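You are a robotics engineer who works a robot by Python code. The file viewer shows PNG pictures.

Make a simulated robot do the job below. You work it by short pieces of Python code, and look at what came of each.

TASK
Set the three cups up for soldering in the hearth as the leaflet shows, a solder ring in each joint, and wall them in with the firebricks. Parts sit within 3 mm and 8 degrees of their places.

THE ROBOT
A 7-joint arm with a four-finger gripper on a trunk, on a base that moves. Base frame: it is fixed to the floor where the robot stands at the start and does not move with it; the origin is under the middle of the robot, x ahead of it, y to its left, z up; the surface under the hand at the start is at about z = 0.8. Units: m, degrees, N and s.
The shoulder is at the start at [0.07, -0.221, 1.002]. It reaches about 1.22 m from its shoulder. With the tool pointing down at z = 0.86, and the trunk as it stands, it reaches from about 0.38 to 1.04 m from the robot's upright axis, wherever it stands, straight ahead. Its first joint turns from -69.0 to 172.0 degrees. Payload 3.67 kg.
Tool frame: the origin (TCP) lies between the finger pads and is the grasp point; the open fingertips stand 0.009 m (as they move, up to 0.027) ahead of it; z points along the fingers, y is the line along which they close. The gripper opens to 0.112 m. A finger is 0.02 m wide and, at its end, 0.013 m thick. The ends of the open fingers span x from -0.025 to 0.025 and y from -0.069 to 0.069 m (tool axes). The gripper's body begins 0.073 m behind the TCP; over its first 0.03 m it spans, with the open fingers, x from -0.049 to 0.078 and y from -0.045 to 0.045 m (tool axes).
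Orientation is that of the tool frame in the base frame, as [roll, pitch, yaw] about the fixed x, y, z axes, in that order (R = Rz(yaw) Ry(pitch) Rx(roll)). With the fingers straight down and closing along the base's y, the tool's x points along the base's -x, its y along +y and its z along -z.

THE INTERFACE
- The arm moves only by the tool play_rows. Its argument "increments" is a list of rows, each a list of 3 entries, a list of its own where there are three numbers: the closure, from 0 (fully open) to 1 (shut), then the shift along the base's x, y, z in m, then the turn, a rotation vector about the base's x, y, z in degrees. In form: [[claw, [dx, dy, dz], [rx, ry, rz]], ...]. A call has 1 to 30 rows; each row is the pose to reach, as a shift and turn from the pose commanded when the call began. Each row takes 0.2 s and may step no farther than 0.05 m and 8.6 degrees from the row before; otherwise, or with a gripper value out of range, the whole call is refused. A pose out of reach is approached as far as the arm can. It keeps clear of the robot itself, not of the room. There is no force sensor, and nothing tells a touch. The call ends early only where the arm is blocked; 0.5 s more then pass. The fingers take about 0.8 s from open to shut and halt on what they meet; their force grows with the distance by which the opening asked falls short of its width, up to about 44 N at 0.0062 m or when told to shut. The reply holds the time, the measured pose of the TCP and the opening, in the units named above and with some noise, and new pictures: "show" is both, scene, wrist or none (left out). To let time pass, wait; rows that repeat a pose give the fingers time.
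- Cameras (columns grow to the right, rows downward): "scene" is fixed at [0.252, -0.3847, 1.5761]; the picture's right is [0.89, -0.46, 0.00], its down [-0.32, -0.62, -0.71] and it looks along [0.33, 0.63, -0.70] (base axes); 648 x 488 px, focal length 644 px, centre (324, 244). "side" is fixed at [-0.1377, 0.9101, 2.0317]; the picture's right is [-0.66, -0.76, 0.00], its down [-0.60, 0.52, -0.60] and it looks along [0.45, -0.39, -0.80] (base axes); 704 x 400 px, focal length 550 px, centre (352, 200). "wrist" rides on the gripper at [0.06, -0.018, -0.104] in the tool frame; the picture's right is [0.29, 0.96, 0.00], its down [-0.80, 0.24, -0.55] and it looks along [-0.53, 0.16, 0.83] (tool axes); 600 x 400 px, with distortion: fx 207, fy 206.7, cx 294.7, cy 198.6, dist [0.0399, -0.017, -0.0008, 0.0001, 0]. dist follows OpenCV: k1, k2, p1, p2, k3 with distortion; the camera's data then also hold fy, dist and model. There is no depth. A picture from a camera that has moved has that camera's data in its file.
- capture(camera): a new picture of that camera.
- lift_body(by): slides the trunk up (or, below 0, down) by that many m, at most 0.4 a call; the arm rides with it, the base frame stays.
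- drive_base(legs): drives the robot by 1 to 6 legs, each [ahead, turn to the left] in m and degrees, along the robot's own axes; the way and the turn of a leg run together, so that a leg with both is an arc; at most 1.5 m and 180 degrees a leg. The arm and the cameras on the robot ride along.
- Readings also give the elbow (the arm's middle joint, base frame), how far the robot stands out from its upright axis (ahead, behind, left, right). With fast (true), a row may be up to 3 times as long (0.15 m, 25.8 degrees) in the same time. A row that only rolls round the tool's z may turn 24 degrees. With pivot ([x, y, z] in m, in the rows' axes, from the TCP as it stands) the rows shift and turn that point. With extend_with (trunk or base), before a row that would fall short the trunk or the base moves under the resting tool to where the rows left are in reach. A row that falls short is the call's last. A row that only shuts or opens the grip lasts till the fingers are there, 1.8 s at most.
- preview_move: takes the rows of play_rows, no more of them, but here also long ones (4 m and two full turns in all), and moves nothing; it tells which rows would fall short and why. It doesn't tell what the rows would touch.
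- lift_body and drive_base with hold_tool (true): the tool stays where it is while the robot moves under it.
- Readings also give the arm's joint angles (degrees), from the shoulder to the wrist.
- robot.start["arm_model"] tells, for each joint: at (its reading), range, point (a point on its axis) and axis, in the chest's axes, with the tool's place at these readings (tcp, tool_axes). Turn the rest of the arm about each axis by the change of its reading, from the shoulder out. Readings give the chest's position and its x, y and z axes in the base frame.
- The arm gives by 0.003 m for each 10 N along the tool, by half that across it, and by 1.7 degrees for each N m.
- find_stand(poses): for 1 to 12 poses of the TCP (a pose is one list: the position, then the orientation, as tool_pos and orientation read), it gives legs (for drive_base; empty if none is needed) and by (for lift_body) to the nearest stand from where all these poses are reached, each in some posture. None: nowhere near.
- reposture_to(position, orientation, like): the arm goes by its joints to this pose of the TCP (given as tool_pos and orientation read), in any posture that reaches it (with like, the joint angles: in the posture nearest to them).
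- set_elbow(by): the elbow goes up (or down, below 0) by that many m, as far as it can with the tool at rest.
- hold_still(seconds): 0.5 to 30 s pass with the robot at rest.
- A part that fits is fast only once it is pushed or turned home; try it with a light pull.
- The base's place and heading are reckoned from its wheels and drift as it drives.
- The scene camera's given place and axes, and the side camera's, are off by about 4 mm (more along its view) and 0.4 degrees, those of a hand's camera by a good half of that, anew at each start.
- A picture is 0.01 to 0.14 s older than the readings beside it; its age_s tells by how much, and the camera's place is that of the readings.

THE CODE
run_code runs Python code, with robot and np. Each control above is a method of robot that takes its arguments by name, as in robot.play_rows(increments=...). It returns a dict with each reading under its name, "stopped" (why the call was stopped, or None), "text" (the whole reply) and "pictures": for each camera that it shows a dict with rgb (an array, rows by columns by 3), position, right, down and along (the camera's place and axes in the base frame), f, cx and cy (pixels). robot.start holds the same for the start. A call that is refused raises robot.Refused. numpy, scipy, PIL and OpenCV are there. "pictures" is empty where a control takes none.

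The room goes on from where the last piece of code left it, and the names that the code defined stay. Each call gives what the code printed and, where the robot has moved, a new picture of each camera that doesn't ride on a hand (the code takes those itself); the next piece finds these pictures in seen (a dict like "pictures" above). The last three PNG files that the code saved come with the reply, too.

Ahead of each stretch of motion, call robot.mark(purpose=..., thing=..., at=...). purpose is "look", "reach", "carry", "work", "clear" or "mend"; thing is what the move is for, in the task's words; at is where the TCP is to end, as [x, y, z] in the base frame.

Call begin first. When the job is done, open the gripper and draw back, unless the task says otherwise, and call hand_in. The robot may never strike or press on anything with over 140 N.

Request:
begin()

```text
The code runs in /workdir/runs/start0.
time_s: 0.0
tool_pos: [0.5244, 0.118, 1.1268]
orientation: [180.0, 0.0, -180.0]
gripper_width: 0.1121
joint angles: [169.6, -0.8, 40.9, 105.4, -6.7, -66.3, 43.2]
elbow: [0.1892, -0.1889, 1.5061]
trunk travel left (down, up): [-0.45, 0.39]
robot x, y, heading: [0.0003, -0.0001, 0.0]
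stands out: [0.59, 0.28, 0.3, 0.301]
chest position: [0.0008, 0.0004, 1.0023]
chest axes: [[1.0, 0.0, -0.0001], [0.0, 1.0, 0.0001], [0.0001, -0.0001, 1.0]]
at 0 s; pictures: scene, side
```

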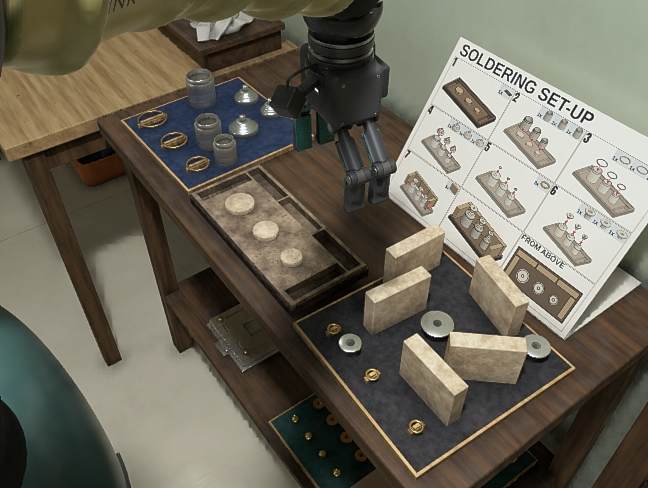

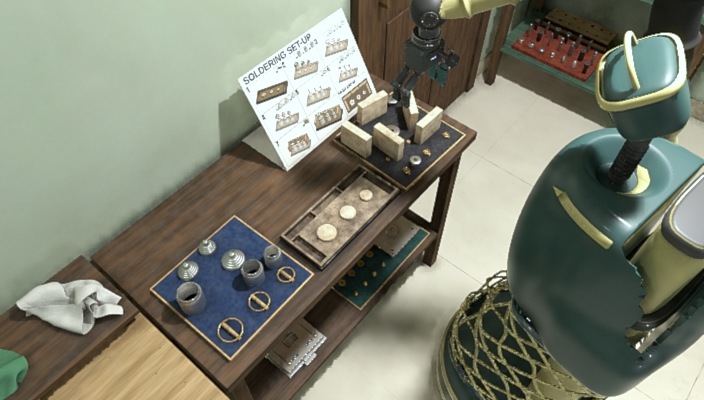

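```python
import numpy as np, cv2, json
from PIL import Image
print(robot.start.keys())
for k,v in robot.start.items():
    if k not in ('pictures',): print(k, v)
def save(name,rgb,s=1,box=None):
    im=Image.fromarray(np.asarray(rgb).astype('uint8'))
    if box: im=im.crop(box)
    if s!=1: im=im.resize((int(im.width*s),int(im.height*s)),Image.LANCZOS)
    im.save(name)
r=robot.capture(camera='scene'); sc=r['pictures']['scene']
r=robot.capture(camera='wrist'); w0=r['pictures']['wrist']
print({k:v for k,v in w0.items() if k!='rgb'})
print({k:v for k,v in sc.items() if k!='rgb'})
save('a.png',sc['rgb'],4,(380,30,648,350))
save('b.png',w0['rgb'],2)
save('c.png',sc['rgb'],4,(100,50,400,330))
```

```text
dict_keys(['stopped', 'text', 'time_s', 'tool_pos', 'orientation', 'gripper_width', 'joint angles', 'elbow', 'trunk travel left (down, up)', 'robot x, y, heading', 'stands out', 'chest position', 'chest axes', 'pictures', 'arm_model'])
stopped None
text time_s: 0.0
tool_pos: [0.5244, 0.118, 1.1268]
orientation: [180.0, 0.0, -180.0]
gripper_width: 0.1121
joint angles: [169.6, -0.8, 40.9, 105.4, -6.7, -66.3, 43.2]
elbow: [0.1892, -0.1889, 1.5061]
trunk travel left (down, up): [-0.45, 0.39]
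robot x, y, heading: [0.0003, -0.0001, 0.0]
stands out: [0.59, 0.28, 0.3, 0.301]
chest position: [0.0008, 0.0004, 1.0023]
chest axes: [[1.0, 0.0, -0.0001], [0.0, 1.0, 0.0001], [0.0001, -0.0001, 1.0]]
time_s 0.0
tool_pos [0.5244, 0.118, 1.1268]
orientation [180.0, 0.0, -180.0]
gripper_width 0.1121
joint angles [169.6, -0.8, 40.9, 105.4, -6.7, -66.3, 43.2]
elbow [0.1892, -0.1889, 1.5061]
trunk travel left (down, up) [-0.45, 0.39]
robot x, y, heading [0.0003, -0.0001, 0.0]
stands out [0.59, 0.28, 0.3, 0.301]
chest position [0.0008, 0.0004, 1.0023]
chest axes [[1.0, 0.0, -0.0001], [0.0, 1.0, 0.0001], [0.0001, -0.0001, 1.0]]
arm_model {'at': [169.6, -0.85, 40.94, 105.4, -6.73, -66.29, 43.25], 'range': [[-66.0, 170.0], [-23.0, 147.0], [-147.0, 147.0], [2.0, 144.0], [-164.0, 164.0], [-115.0, 115.0], [-172.0, 172.0]], 'point': [[0.0699, -0.136, 0.0001], [0.0699, -0.2213, 0.0001], [0.098, -0.219, 0.1535], [0.1908, -0.1896, 0.5062], [0.3068, -0.0863, 0.4777], [0.5244, 0.1186, 0.3465], [0.5244, 0.1186, 0.2915]], 'axis': [[0.0, -1.0, 0.0001], [0.9836, 0.0, -0.1805], [0.1805, 0.0149, 0.9835], [-0.6465, 0.7553, 0.1071], [0.6667, 0.6277, -0.402], [0.6855, -0.728, 0.0001], [0.0002, 0.0, -1.0]], 'slides': [False, False, False, False, False, False, False], 'tcp': [0.5244, 0.1186, 0.125], 'tool_axes': [[-1.0, -0.0005, -0.0002], [-0.0005, 1.0, 0.0], [0.0002, 0.0, -1.0]]}
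{'position': array([0.4639, 0.0997, 1.2289]), 'right': array([-2.883e-01,  9.575e-01, -2.000e-04]), 'down': array([0.7976, 0.2403, 0.5532]), 'along': array([ 0.5297,  0.1593, -0.8331]), 'f': 207.0, 'cx': 294.7, 'cy': 198.6, 'fy': 206.7, 'dist': array([ 0.0399, -0.017 , -0.0008,  0.0001,  0.    ]), 'model': 'radial', 'age_s': 0.11}
{'position': array([ 0.252 , -0.3847,  1.5761]), 'right': array([ 0.8898, -0.4563,  0.    ]), 'down': array([-0.3198, -0.6235, -0.7134]), 'along': array([ 0.3256,  0.6348, -0.7007]), 'f': 643.8, 'cx': 324.0, 'cy': 244.0, 'age_s': 0.108}
at 0 s; pictures: a.png, b.png, c.png
```

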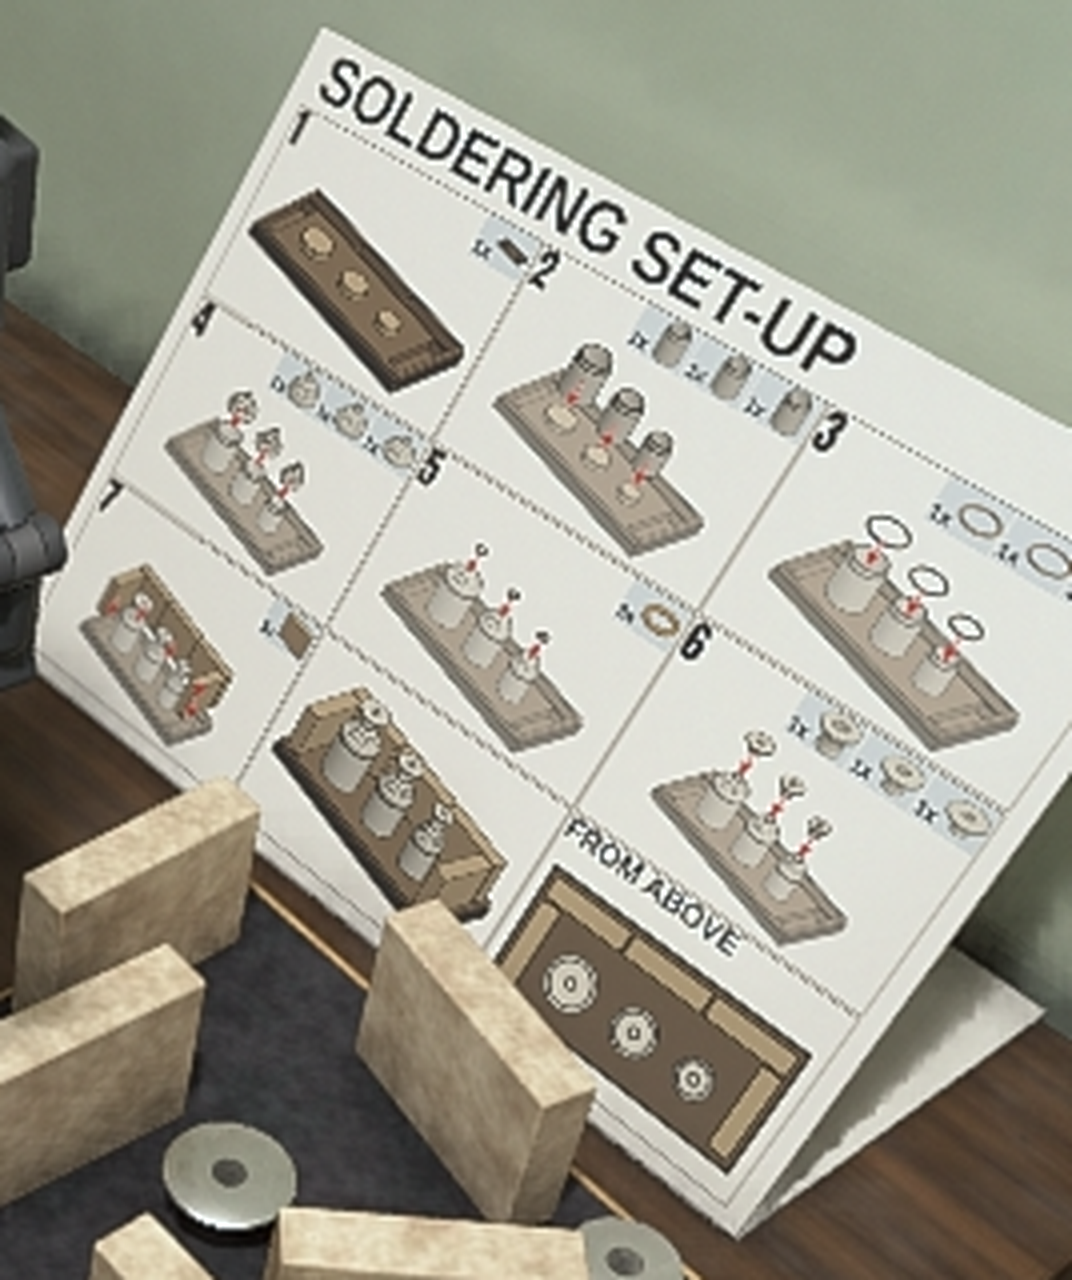

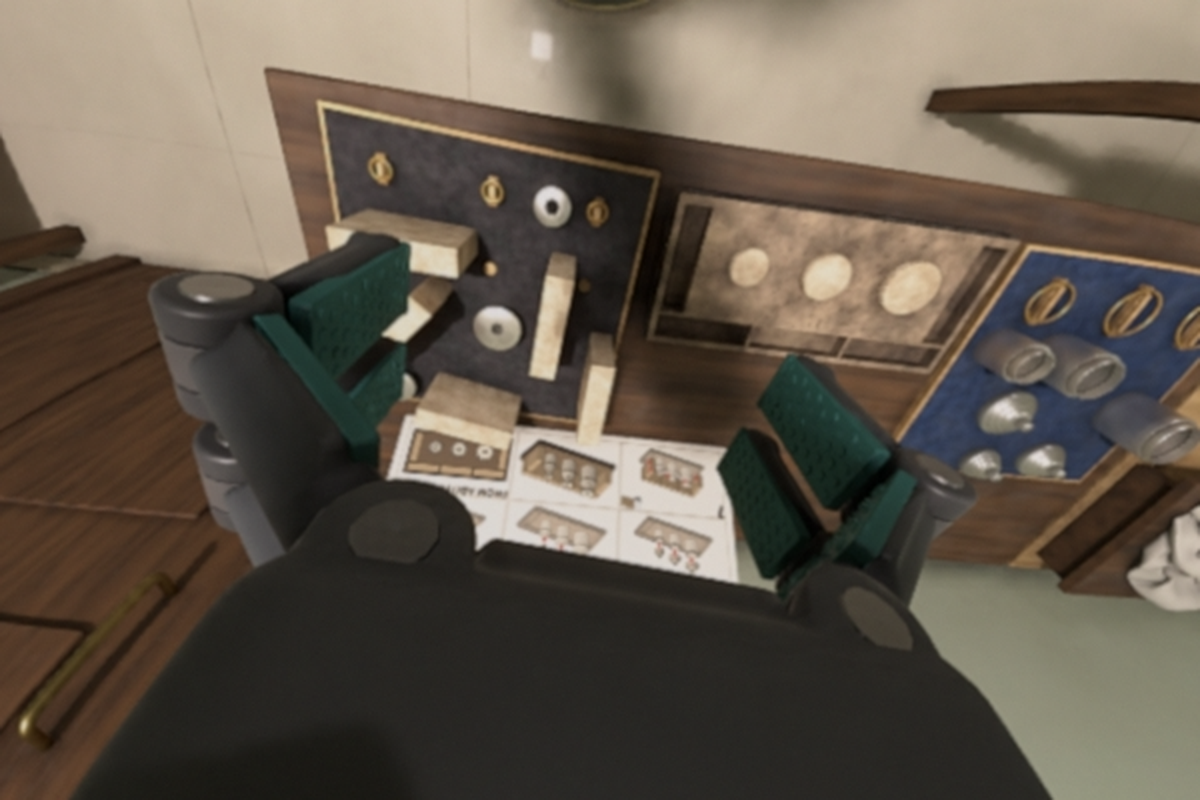

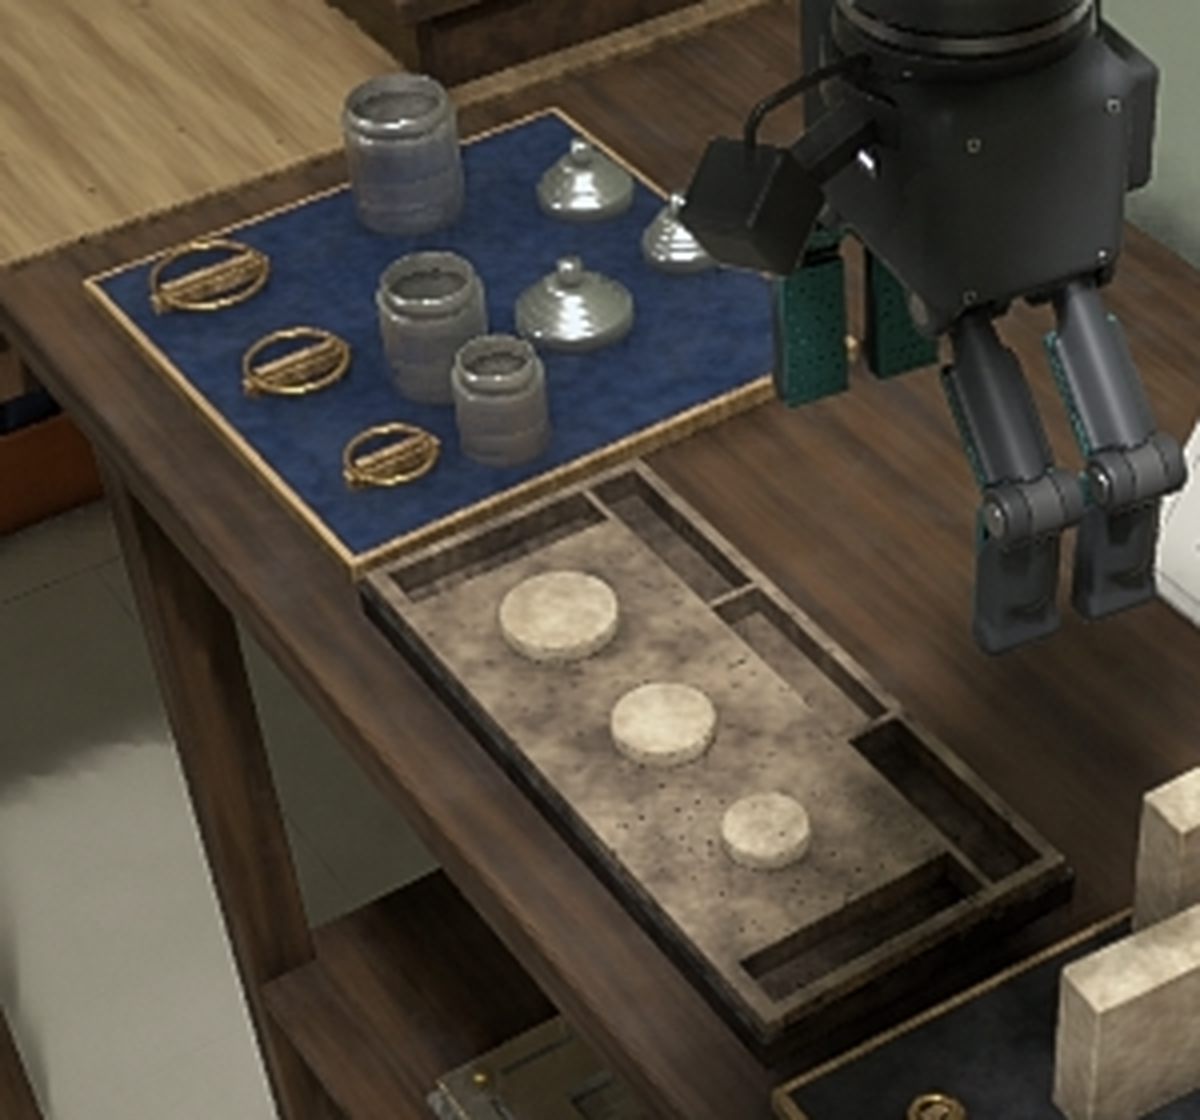

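```python
def avg(cam,n=8):
    ps=[robot.capture(camera=cam)['pictures'][cam] for i in range(n)]
    p=dict(ps[-1]); p['rgb']=np.mean([q['rgb'].astype(float) for q in ps],0)
    for k in ('position','right','down','along'):
        p[k]=np.mean([np.array(q[k],float) for q in ps],0)
    return p
sc0=avg('scene',12); sd0=avg('side',12); w0=avg('wrist',12)
print({k:v for k,v in sd0.items() if k!='rgb'})
src=np.float32([[460.5,37],[700,160],[564.5,339.5],[389,199]])
src=np.float32([[460.5,37],[675,151],[564.5,339.5],[389,199]])
dst=np.float32([[0,0],[1500,0],[1500,1150],[0,1150]])
H=cv2.getPerspectiveTransform(src,dst)
o=cv2.warpPerspective(sc0['rgb'].astype('float32'),H,(1500,1150),flags=cv2.INTER_CUBIC)
save('a.png',np.clip(o,0,255))
save('b.png',sc0['rgb'],4,(285,215,585,485))
save('c.png',sd0['rgb'],4,(140,150,420,370))
print(robot.capture(camera='scene')['text'])
```

```text
{'position': array([-0.1377,  0.9101,  2.0317]), 'right': array([-0.6556, -0.7551,  0.    ]), 'down': array([-0.6034,  0.5239, -0.6012]), 'along': array([ 0.4539, -0.3941, -0.7991]), 'f': 549.5, 'cx': 352.0, 'cy': 200.0, 'age_s': 0.109}
taken
at 0 s; pictures: a.png, b.png, c.png
```

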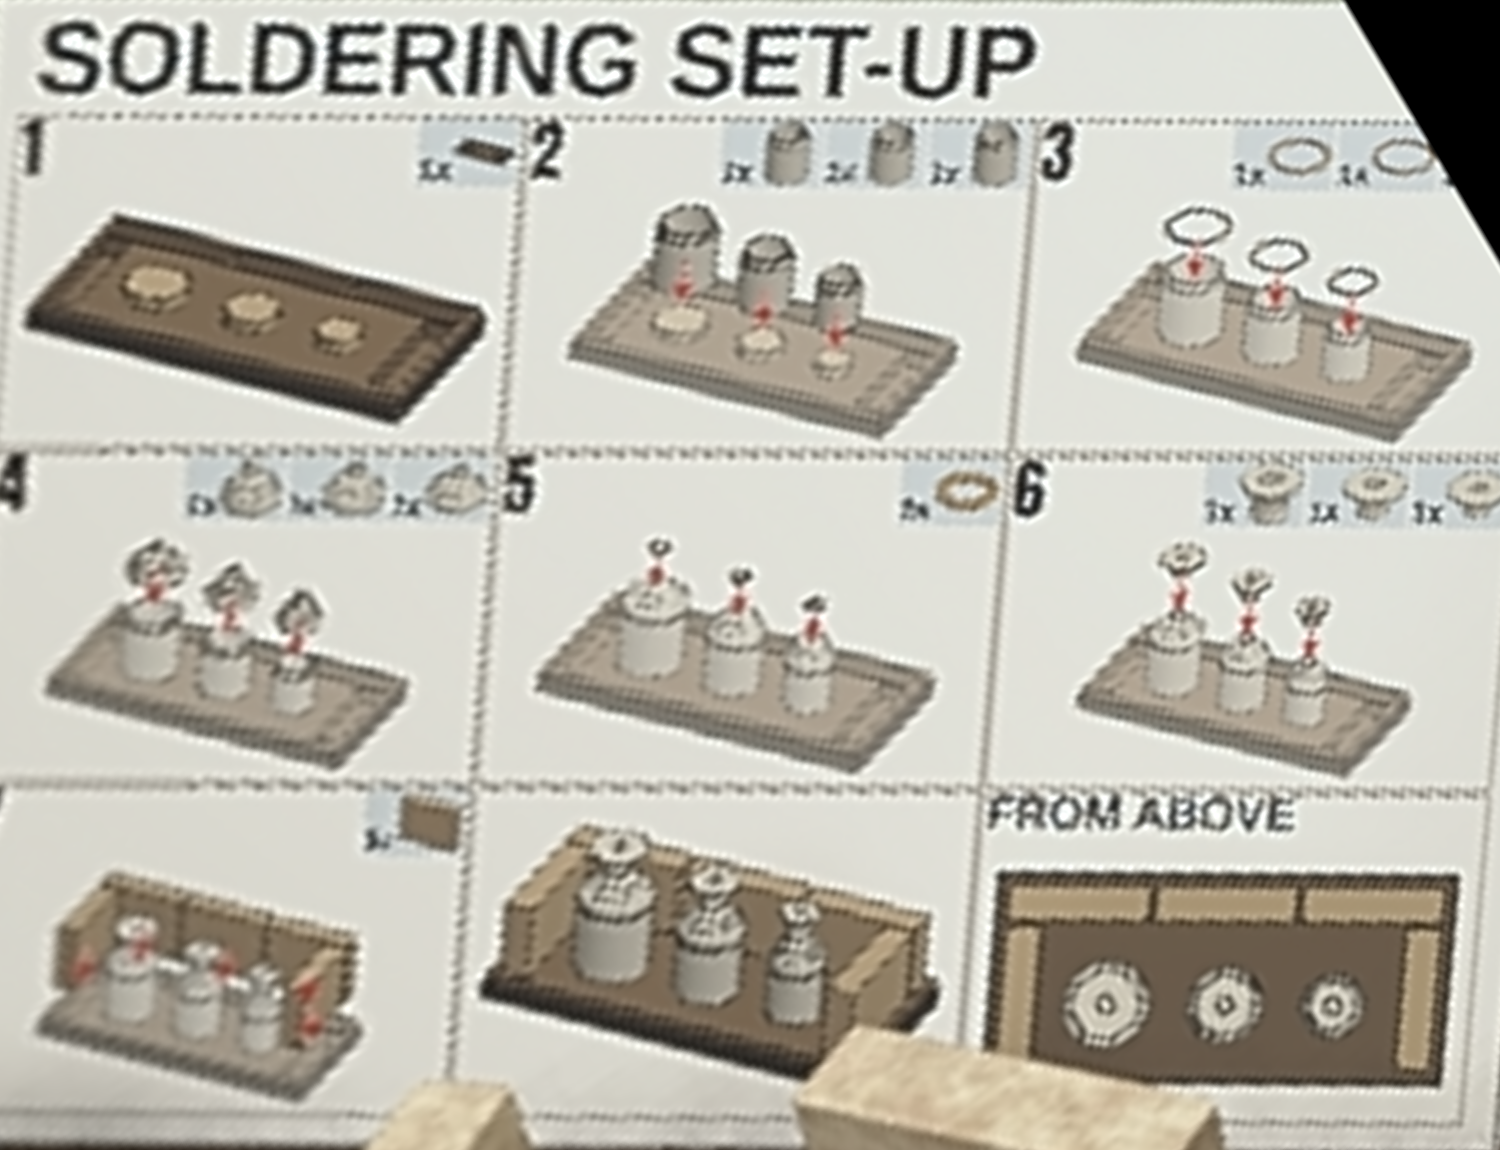

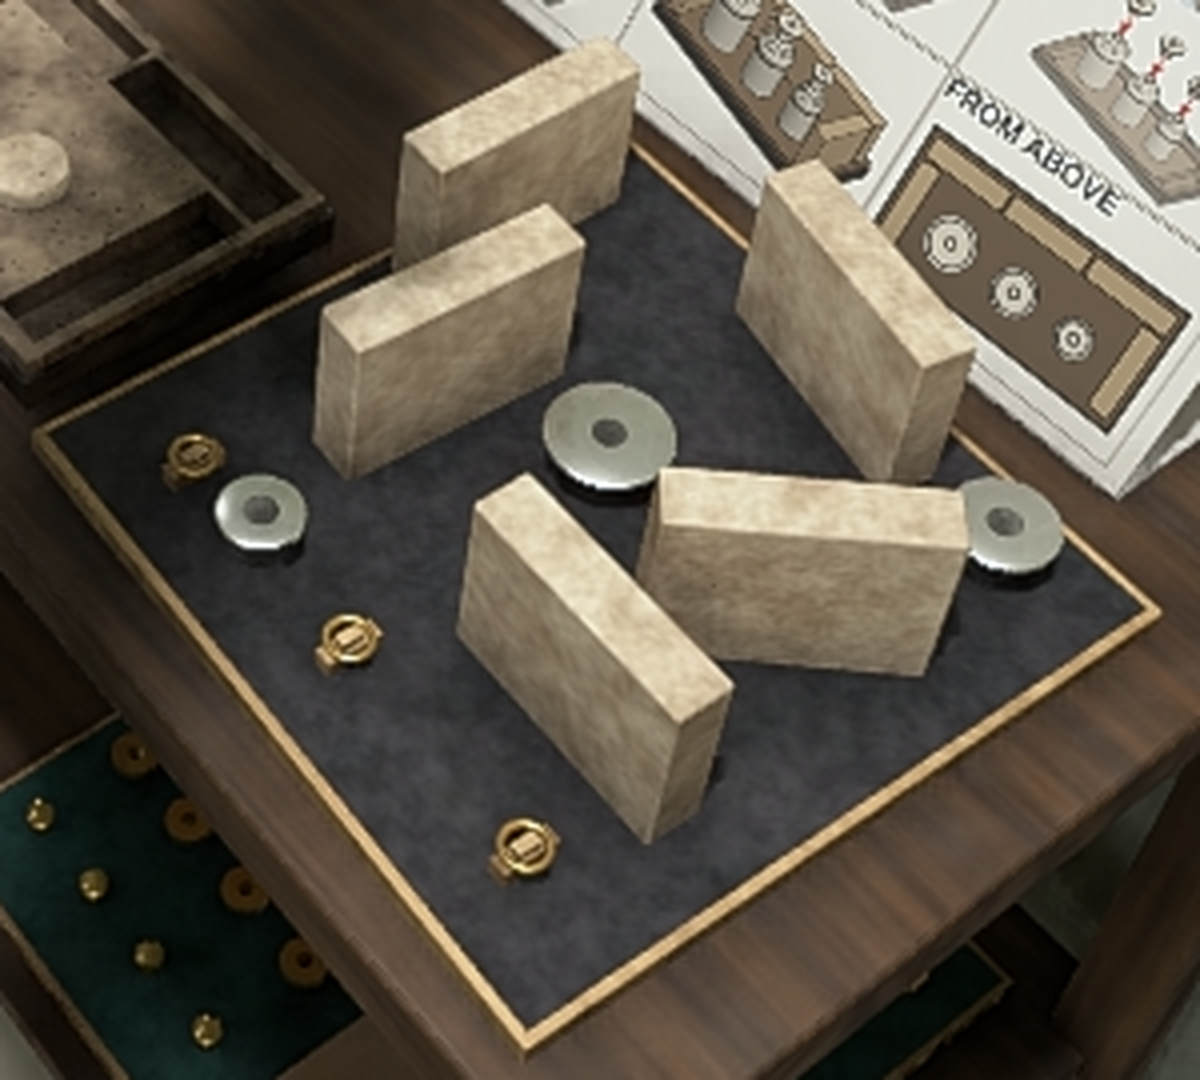

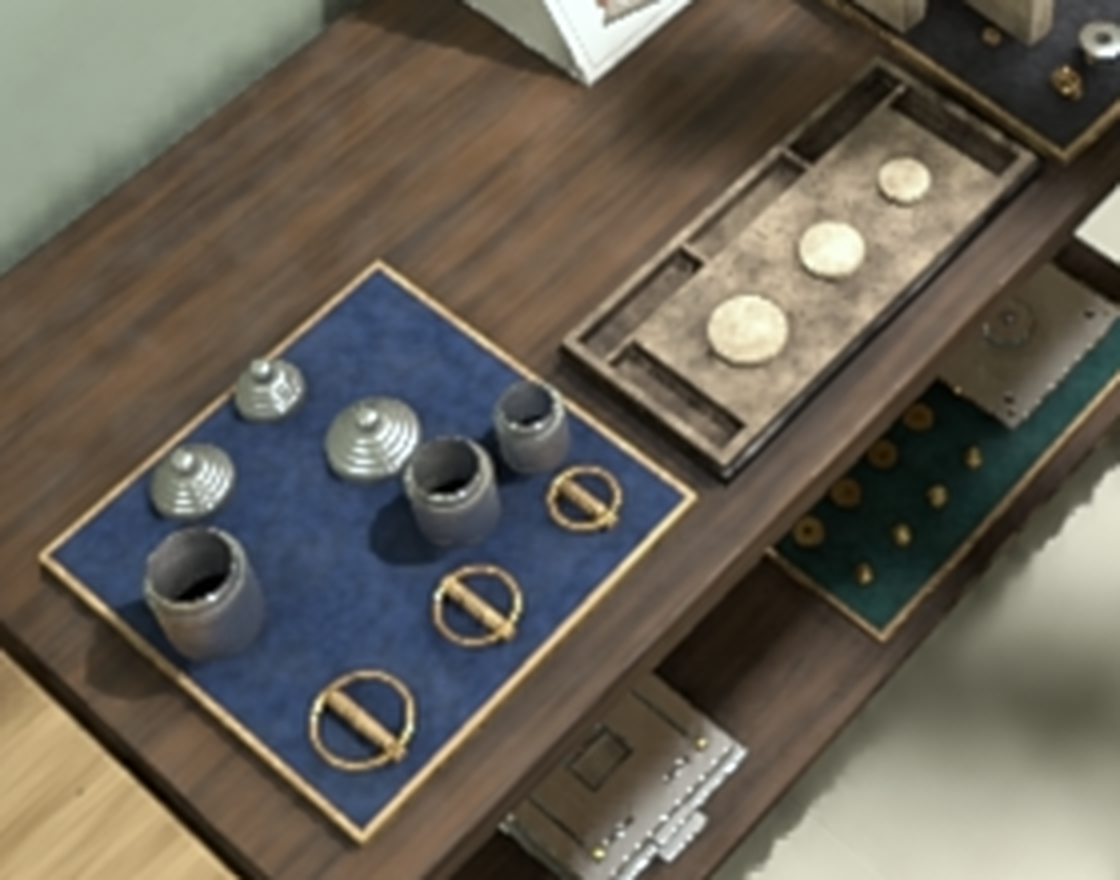

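```python
from scipy.spatial.transform import Rotation as Rot
from scipy.optimize import least_squares
from scipy import ndimage as ndi
from PIL import ImageDraw
np.set_printoptions(precision=4,suppress=True,linewidth=150)
def camR(c):
    R=np.array([c['right'],c['down'],c['along']],float)
    u,s,vt=np.linalg.svd(R); return u@vt
def proj(c,P):
    P=np.atleast_2d(P); q=(P-np.array(c['position']))@camR(c).T
    x=q[:,0]/q[:,2]; y=q[:,1]/q[:,2]
    if 'dist' in c:
        k1,k2,p1,p2,k3=c['dist']; r2=x*x+y*y; f=1+k1*r2+k2*r2*r2+k3*r2**3
        x,y=x*f+2*p1*x*y+p2*(r2+2*x*x), y*f+p1*(r2+2*y*y)+2*p2*x*y
    return np.stack([c['cx']+c['f']*x,c['cy']+c.get('fy',c['f'])*y],1)
def ray(c,uv):
    uv=np.atleast_2d(np.array(uv,float))
    x=(uv[:,0]-c['cx'])/c['f']; y=(uv[:,1]-c['cy'])/c.get('fy',c['f'])
    if 'dist' in c:
        k1,k2,p1,p2,k3=c['dist']; x0,y0=x.copy(),y.copy()
        for i in range(20):
            r2=x*x+y*y; f=1+k1*r2+k2*r2*r2+k3*r2**3
            x,y=(x0-2*p1*x*y-p2*(r2+2*x*x))/f,(y0-p1*(r2+2*y*y)-2*p2*x*y)/f
    d=np.stack([x,y,np.ones_like(x)],1)@camR(c)
    return d/np.linalg.norm(d,axis=1,keepdims=True)
def onz(c,uv,z):
    d=ray(c,uv); p=np.array(c['position']); t=(z-p[2])/d[:,2]
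    return p+d*t[:,None]
def tri(obs):
    A=np.zeros((3,3)); b=np.zeros(3)
    for c,uv in obs:
        d=ray(c,uv)[0]; M=np.eye(3)-np.outer(d,d); A+=M; b+=M@np.array(c['position'])
    P=np.linalg.solve(A,b)
    return P,[ (proj(c,P)[0]-np.array(uv)).round(2) for c,uv in obs]
# pixel convention: continuous coords, pixel i covers [i,i+1)
def zoom(c,box,s,pts=None,lines=None,grid=10,gain=1.0,gamma=1.0):
    rgb=np.clip(255*(np.clip(c['rgb']*gain,0,255)/255.)**gamma,0,255)
    x0,y0,x1,y1=[int(round(b)) for b in box]
    im=Image.fromarray(rgb.astype('uint8')).crop((x0,y0,x1,y1)); im=im.resize((im.width*s,im.height*s),Image.BICUBIC)
    d=ImageDraw.Draw(im)
    if grid:
        for x in range((x0//grid+1)*grid,x1,grid):
            d.line([((x-x0)*s,0),((x-x0)*s,6)],fill=(255,255,0)); d.text(((x-x0)*s-8,7),str(x),fill=(255,255,0))
        for y in range((y0//grid+1)*grid,y1,grid):
            d.line([(0,(y-y0)*s),(6,(y-y0)*s)],fill=(255,255,0)); d.text((8,(y-y0)*s-5),str(y),fill=(255,255,0))
    if pts is not None:
        for u,v in pts:
            X,Y=(u-x0)*s,(v-y0)*s; d.ellipse([X-1.5,Y-1.5,X+1.5,Y+1.5],fill=(255,0,0))
    if lines is not None:
        cols=[(255,0,0),(0,255,0),(0,255,255),(255,0,255)]
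        for i,L in enumerate(lines):
            d.line([((u-x0)*s,(v-y0)*s) for u,v in L],fill=cols[i%4],width=1)
    return im
zoom(sc0,(120,60,280,200),8).save('a.png')
zoom(w0,(470,110,600,250),9).save('b.png')
zoom(w0,(150,30,340,230),7).save('c.png')
```

```text
at 0 s; pictures: a.png, b.png, c.png
```

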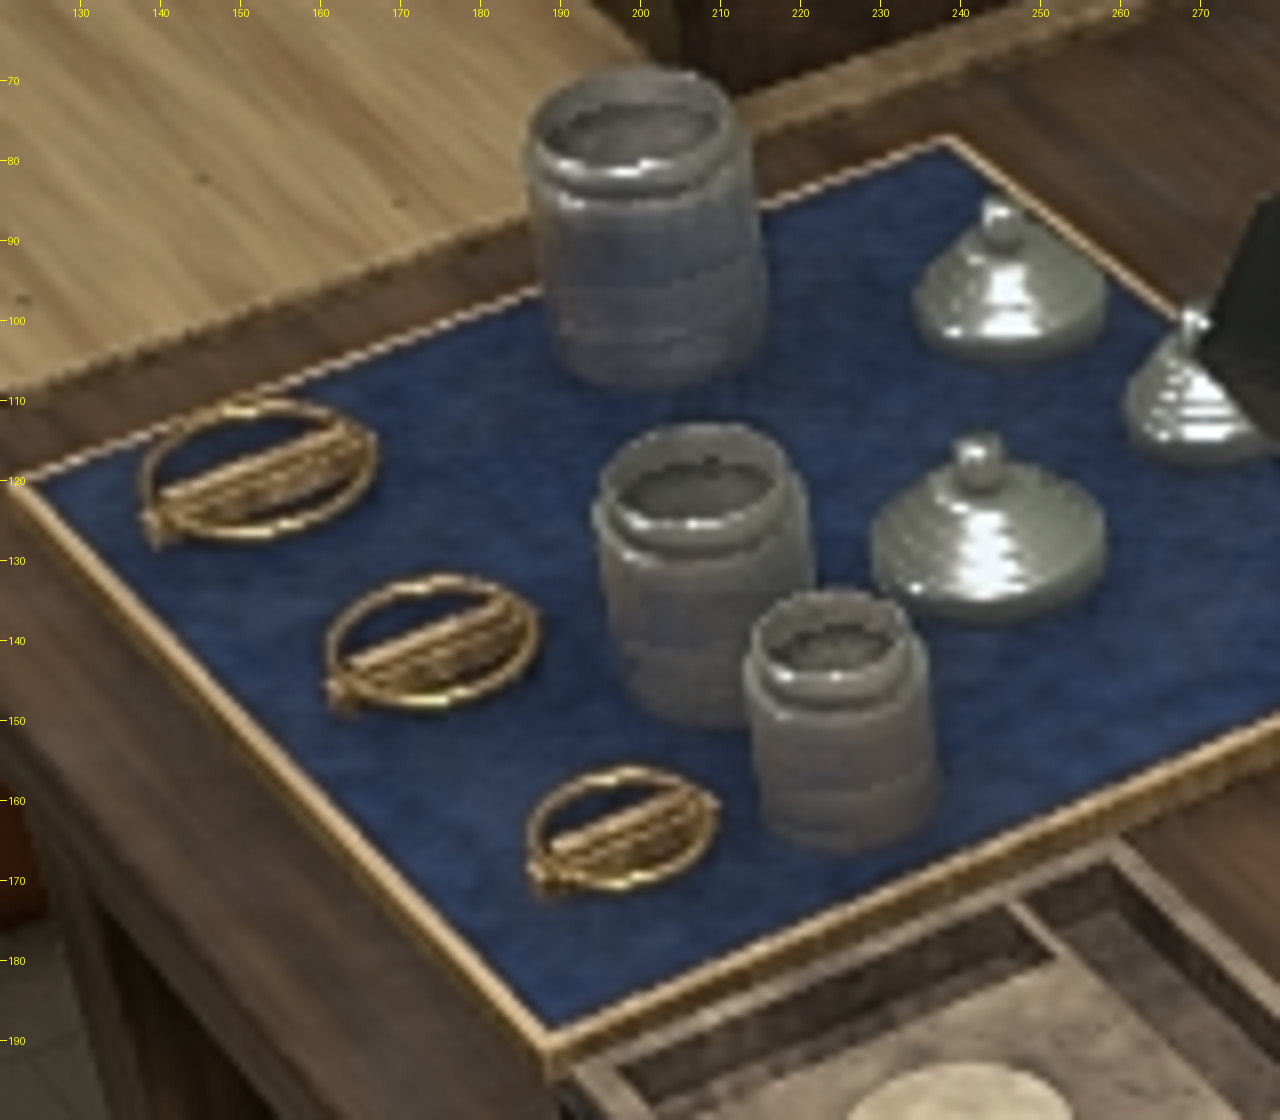

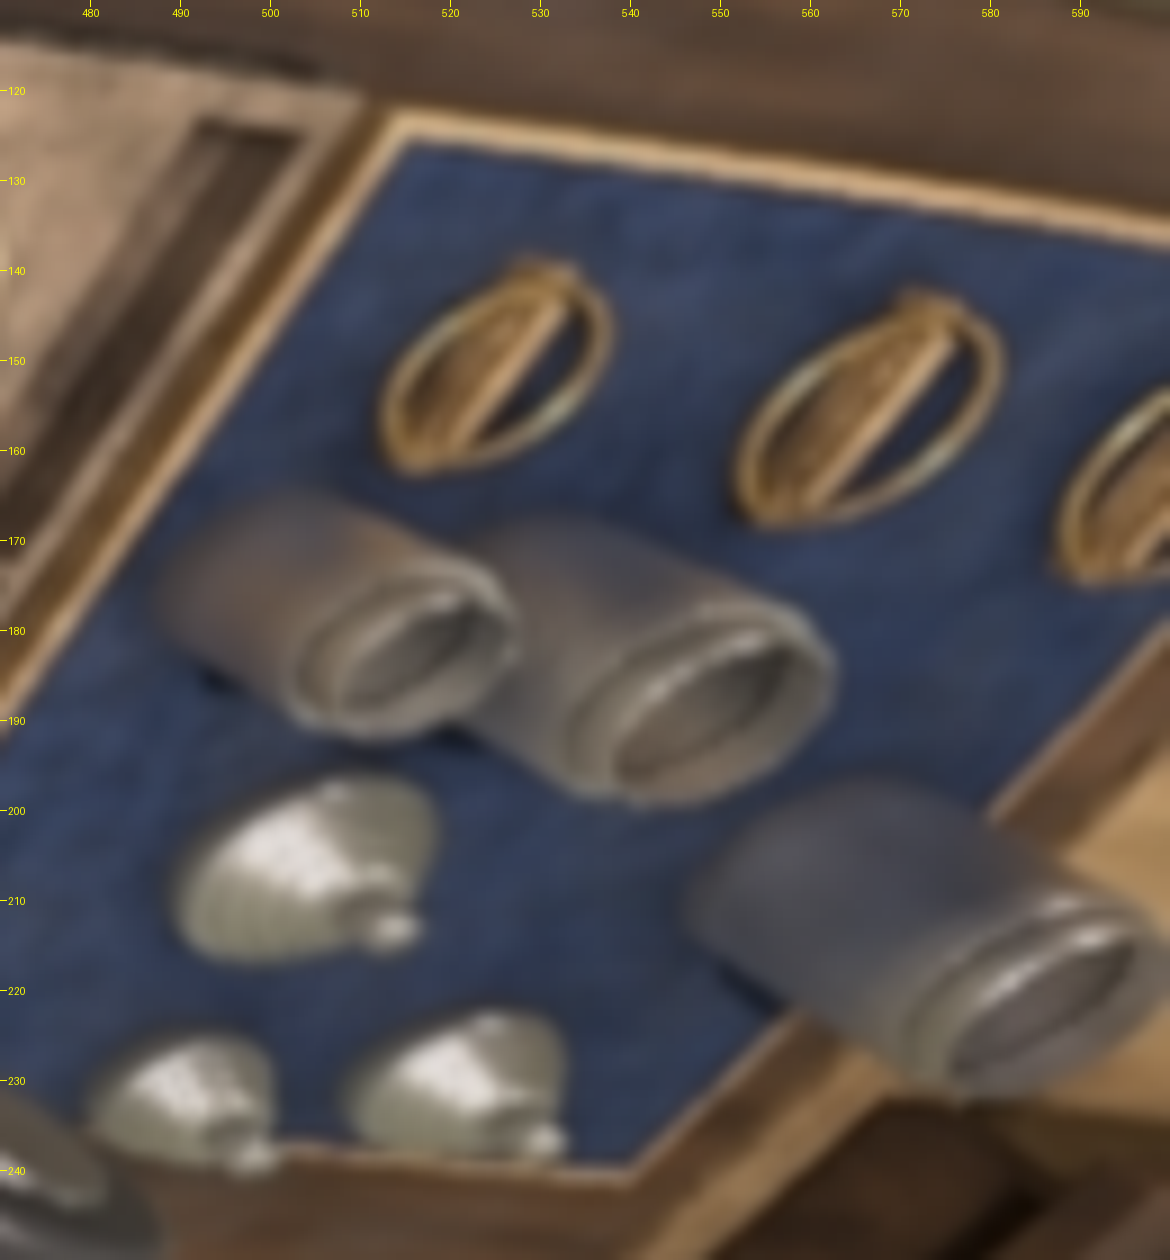

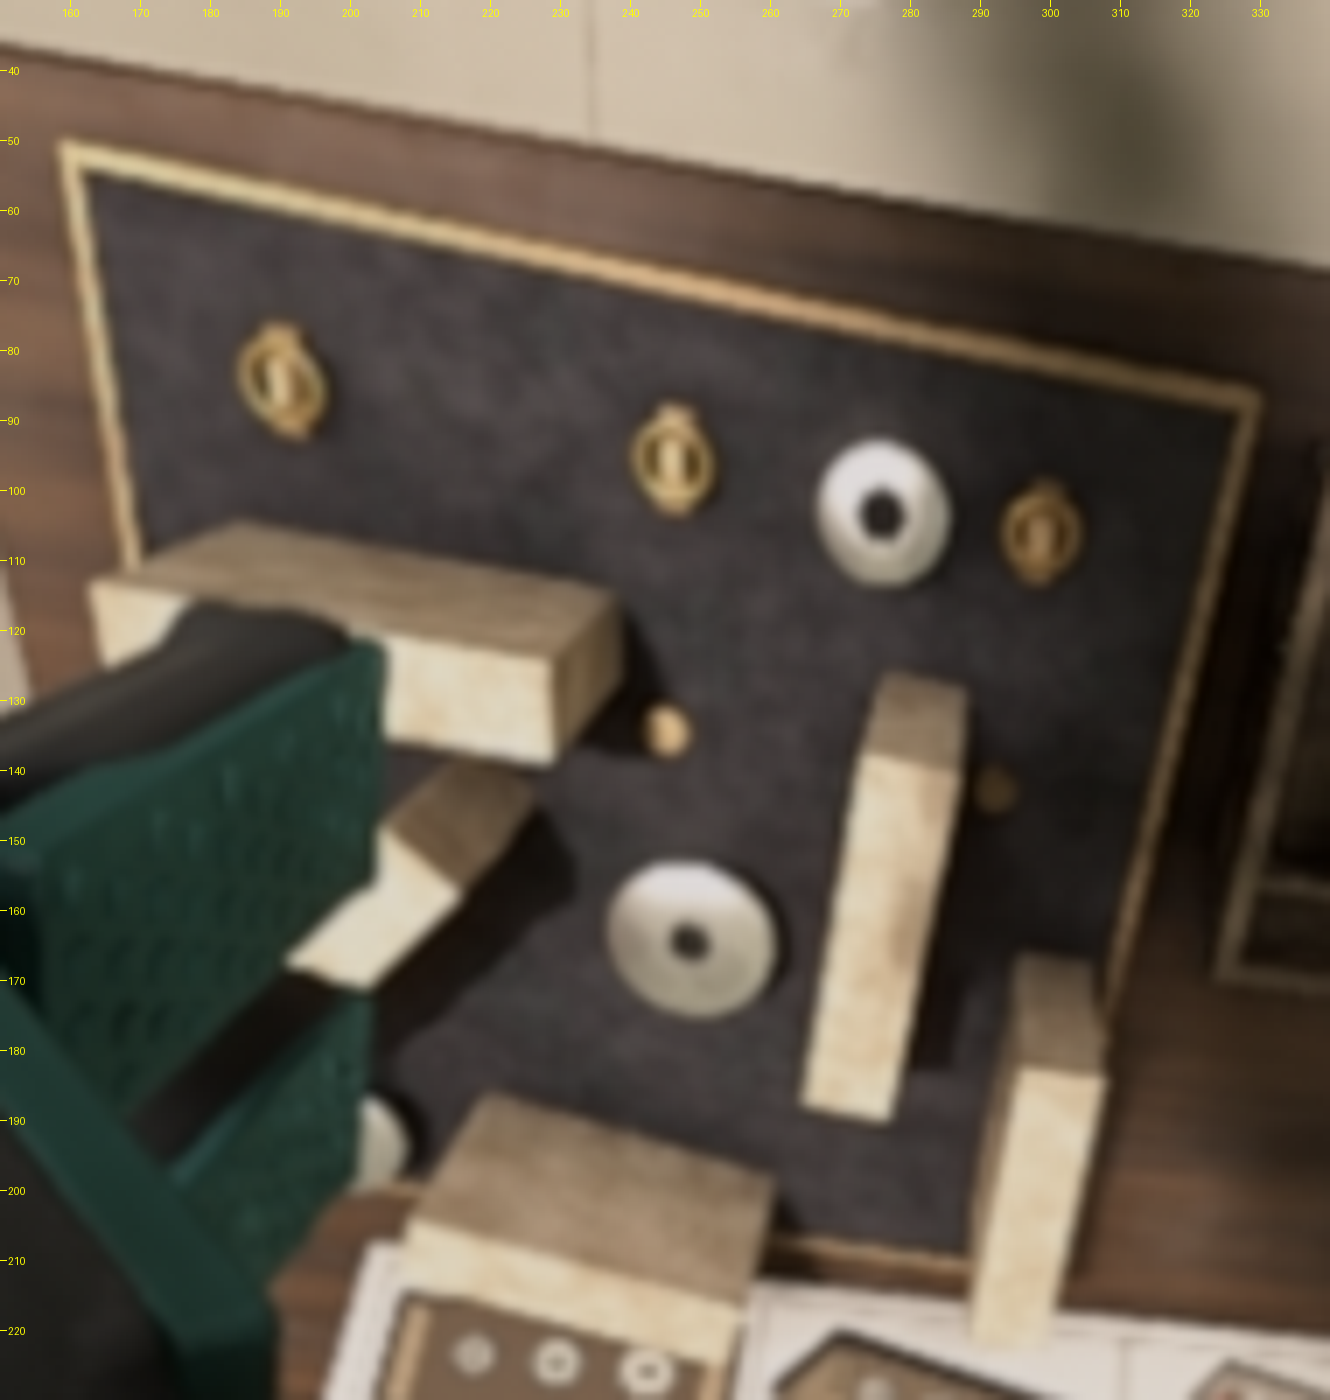

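```python
zoom(sc0,(180,155,380,325),7).save('a.png')
zoom(w0,(315,85,525,195),7,gamma=0.8).save('b.png')
zoom(sd0,(270,155,420,280),9).save('c.png')
```

```text
at 0 s; pictures: a.png, b.png, c.png
```

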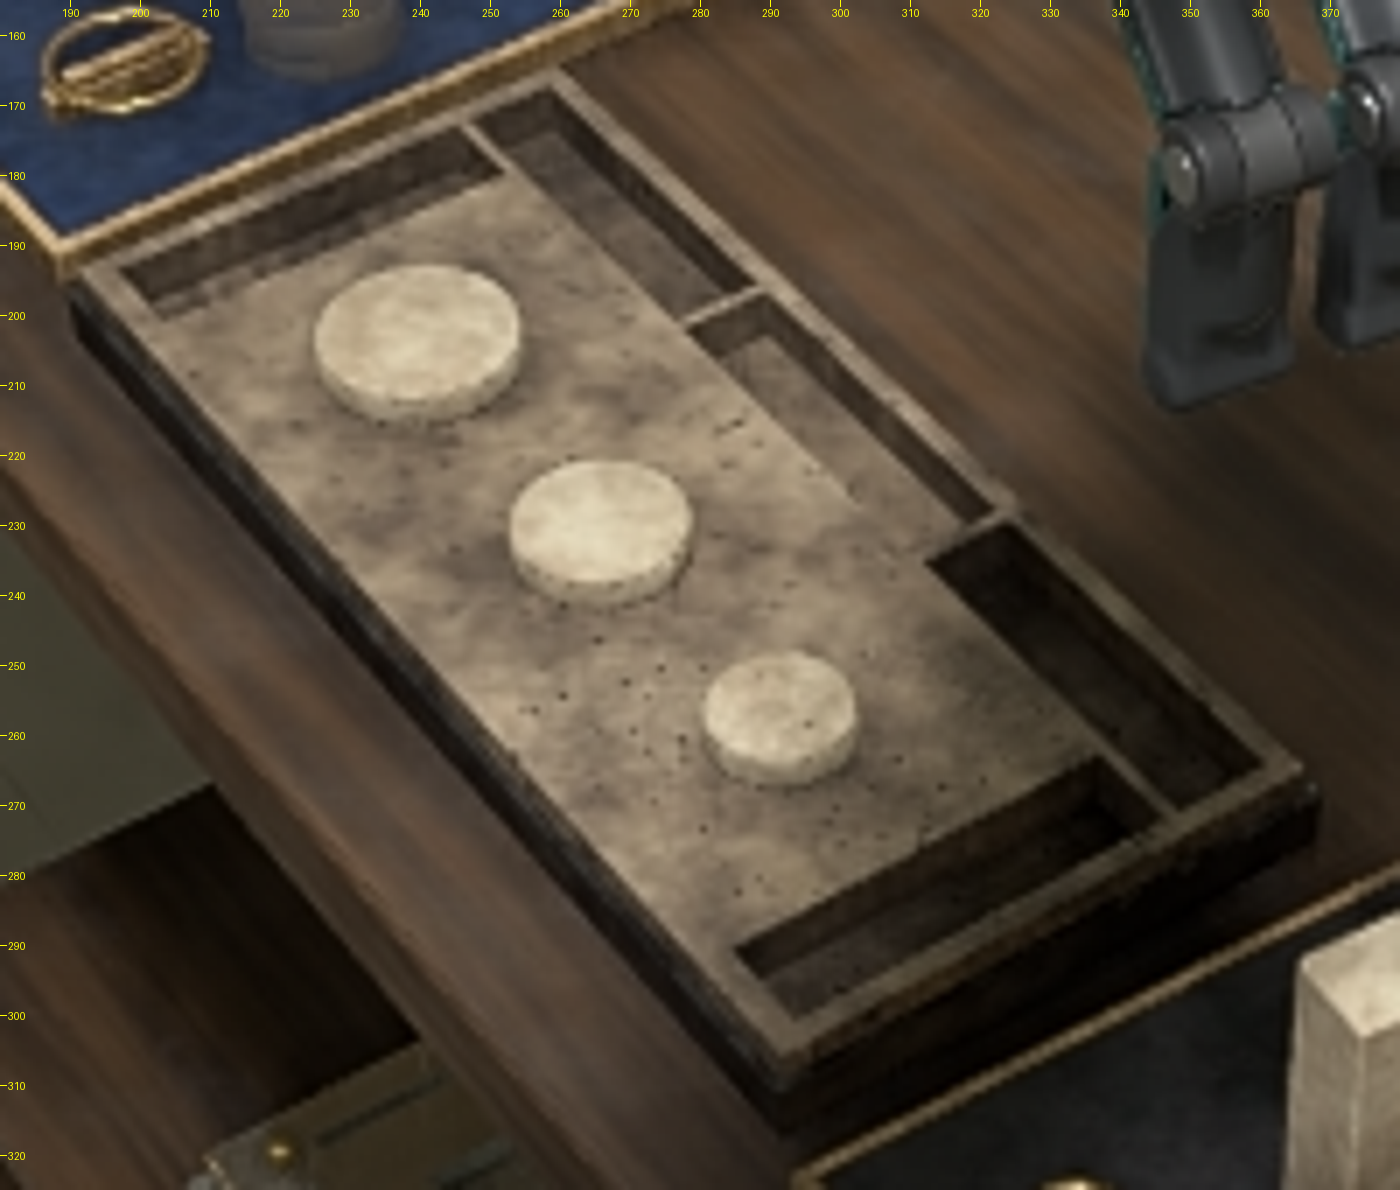

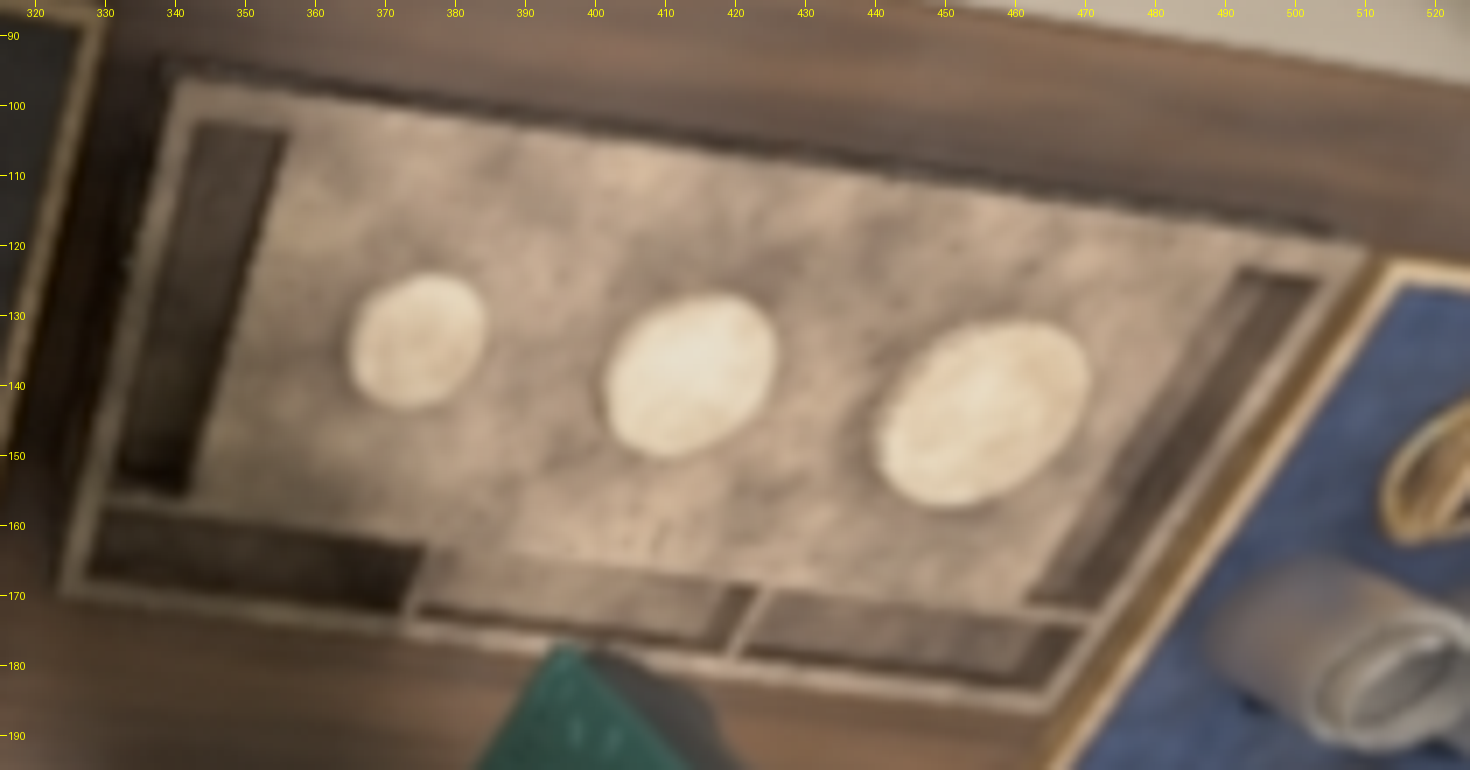

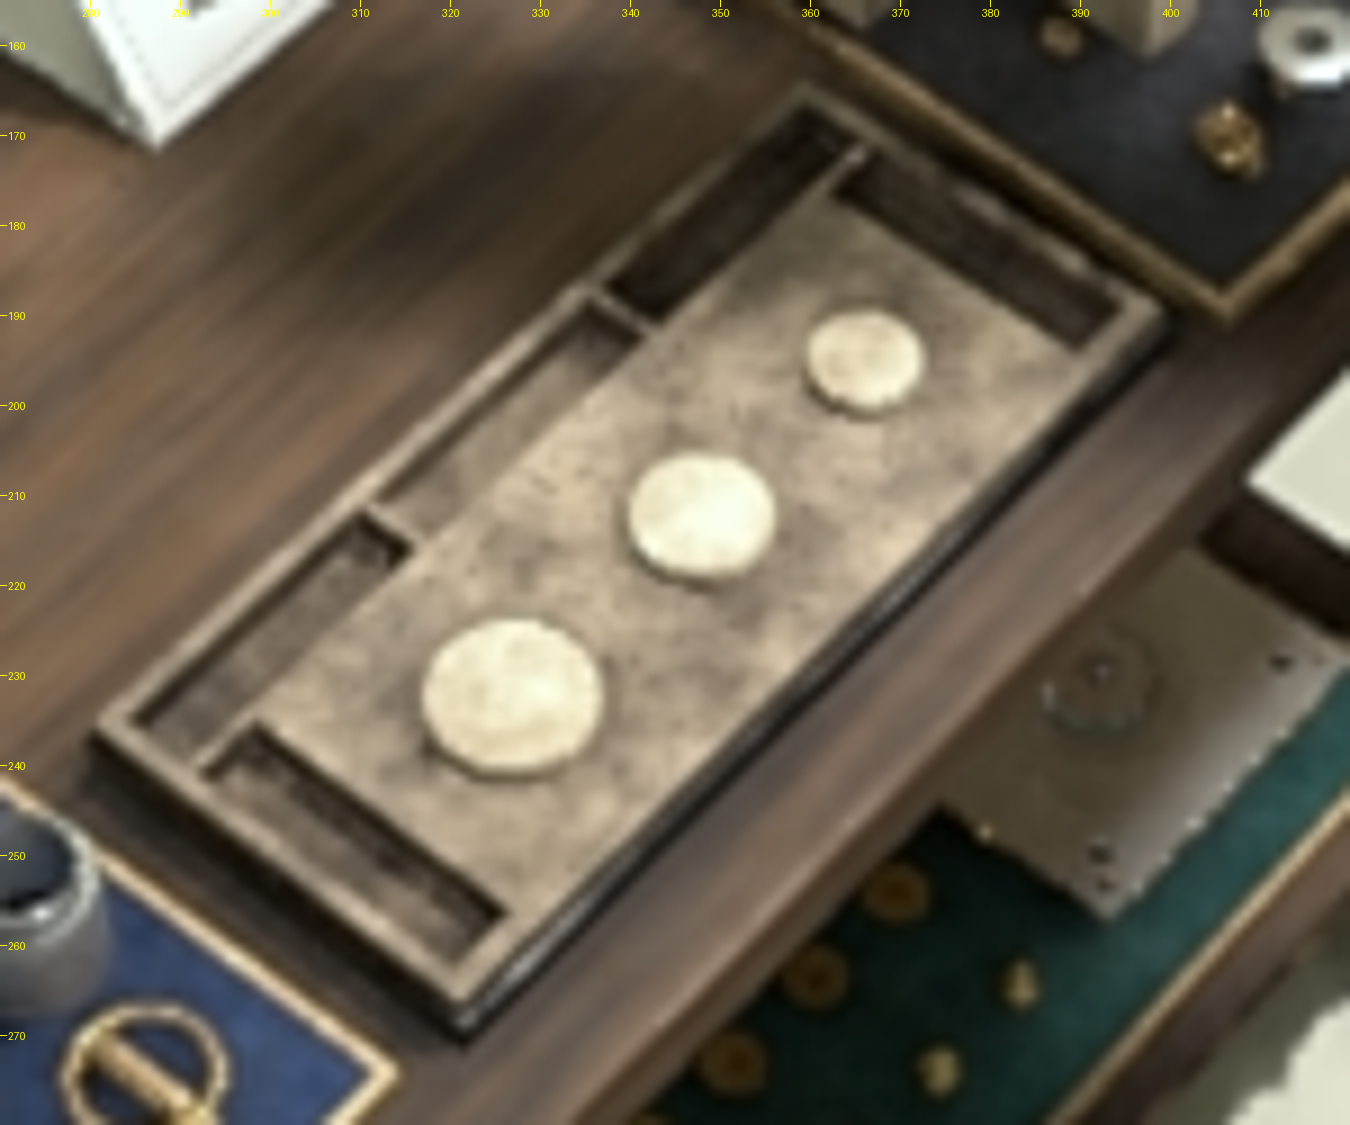

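```python
zoom(sc0,(285,215,585,485),5).save('a.png')
zoom(sd0,(325,75,480,200),9).save('b.png')
zoom(sd0,(140,205,325,370),8).save('c.png')
```

```text
at 0 s; pictures: a.png, b.png, c.png
```

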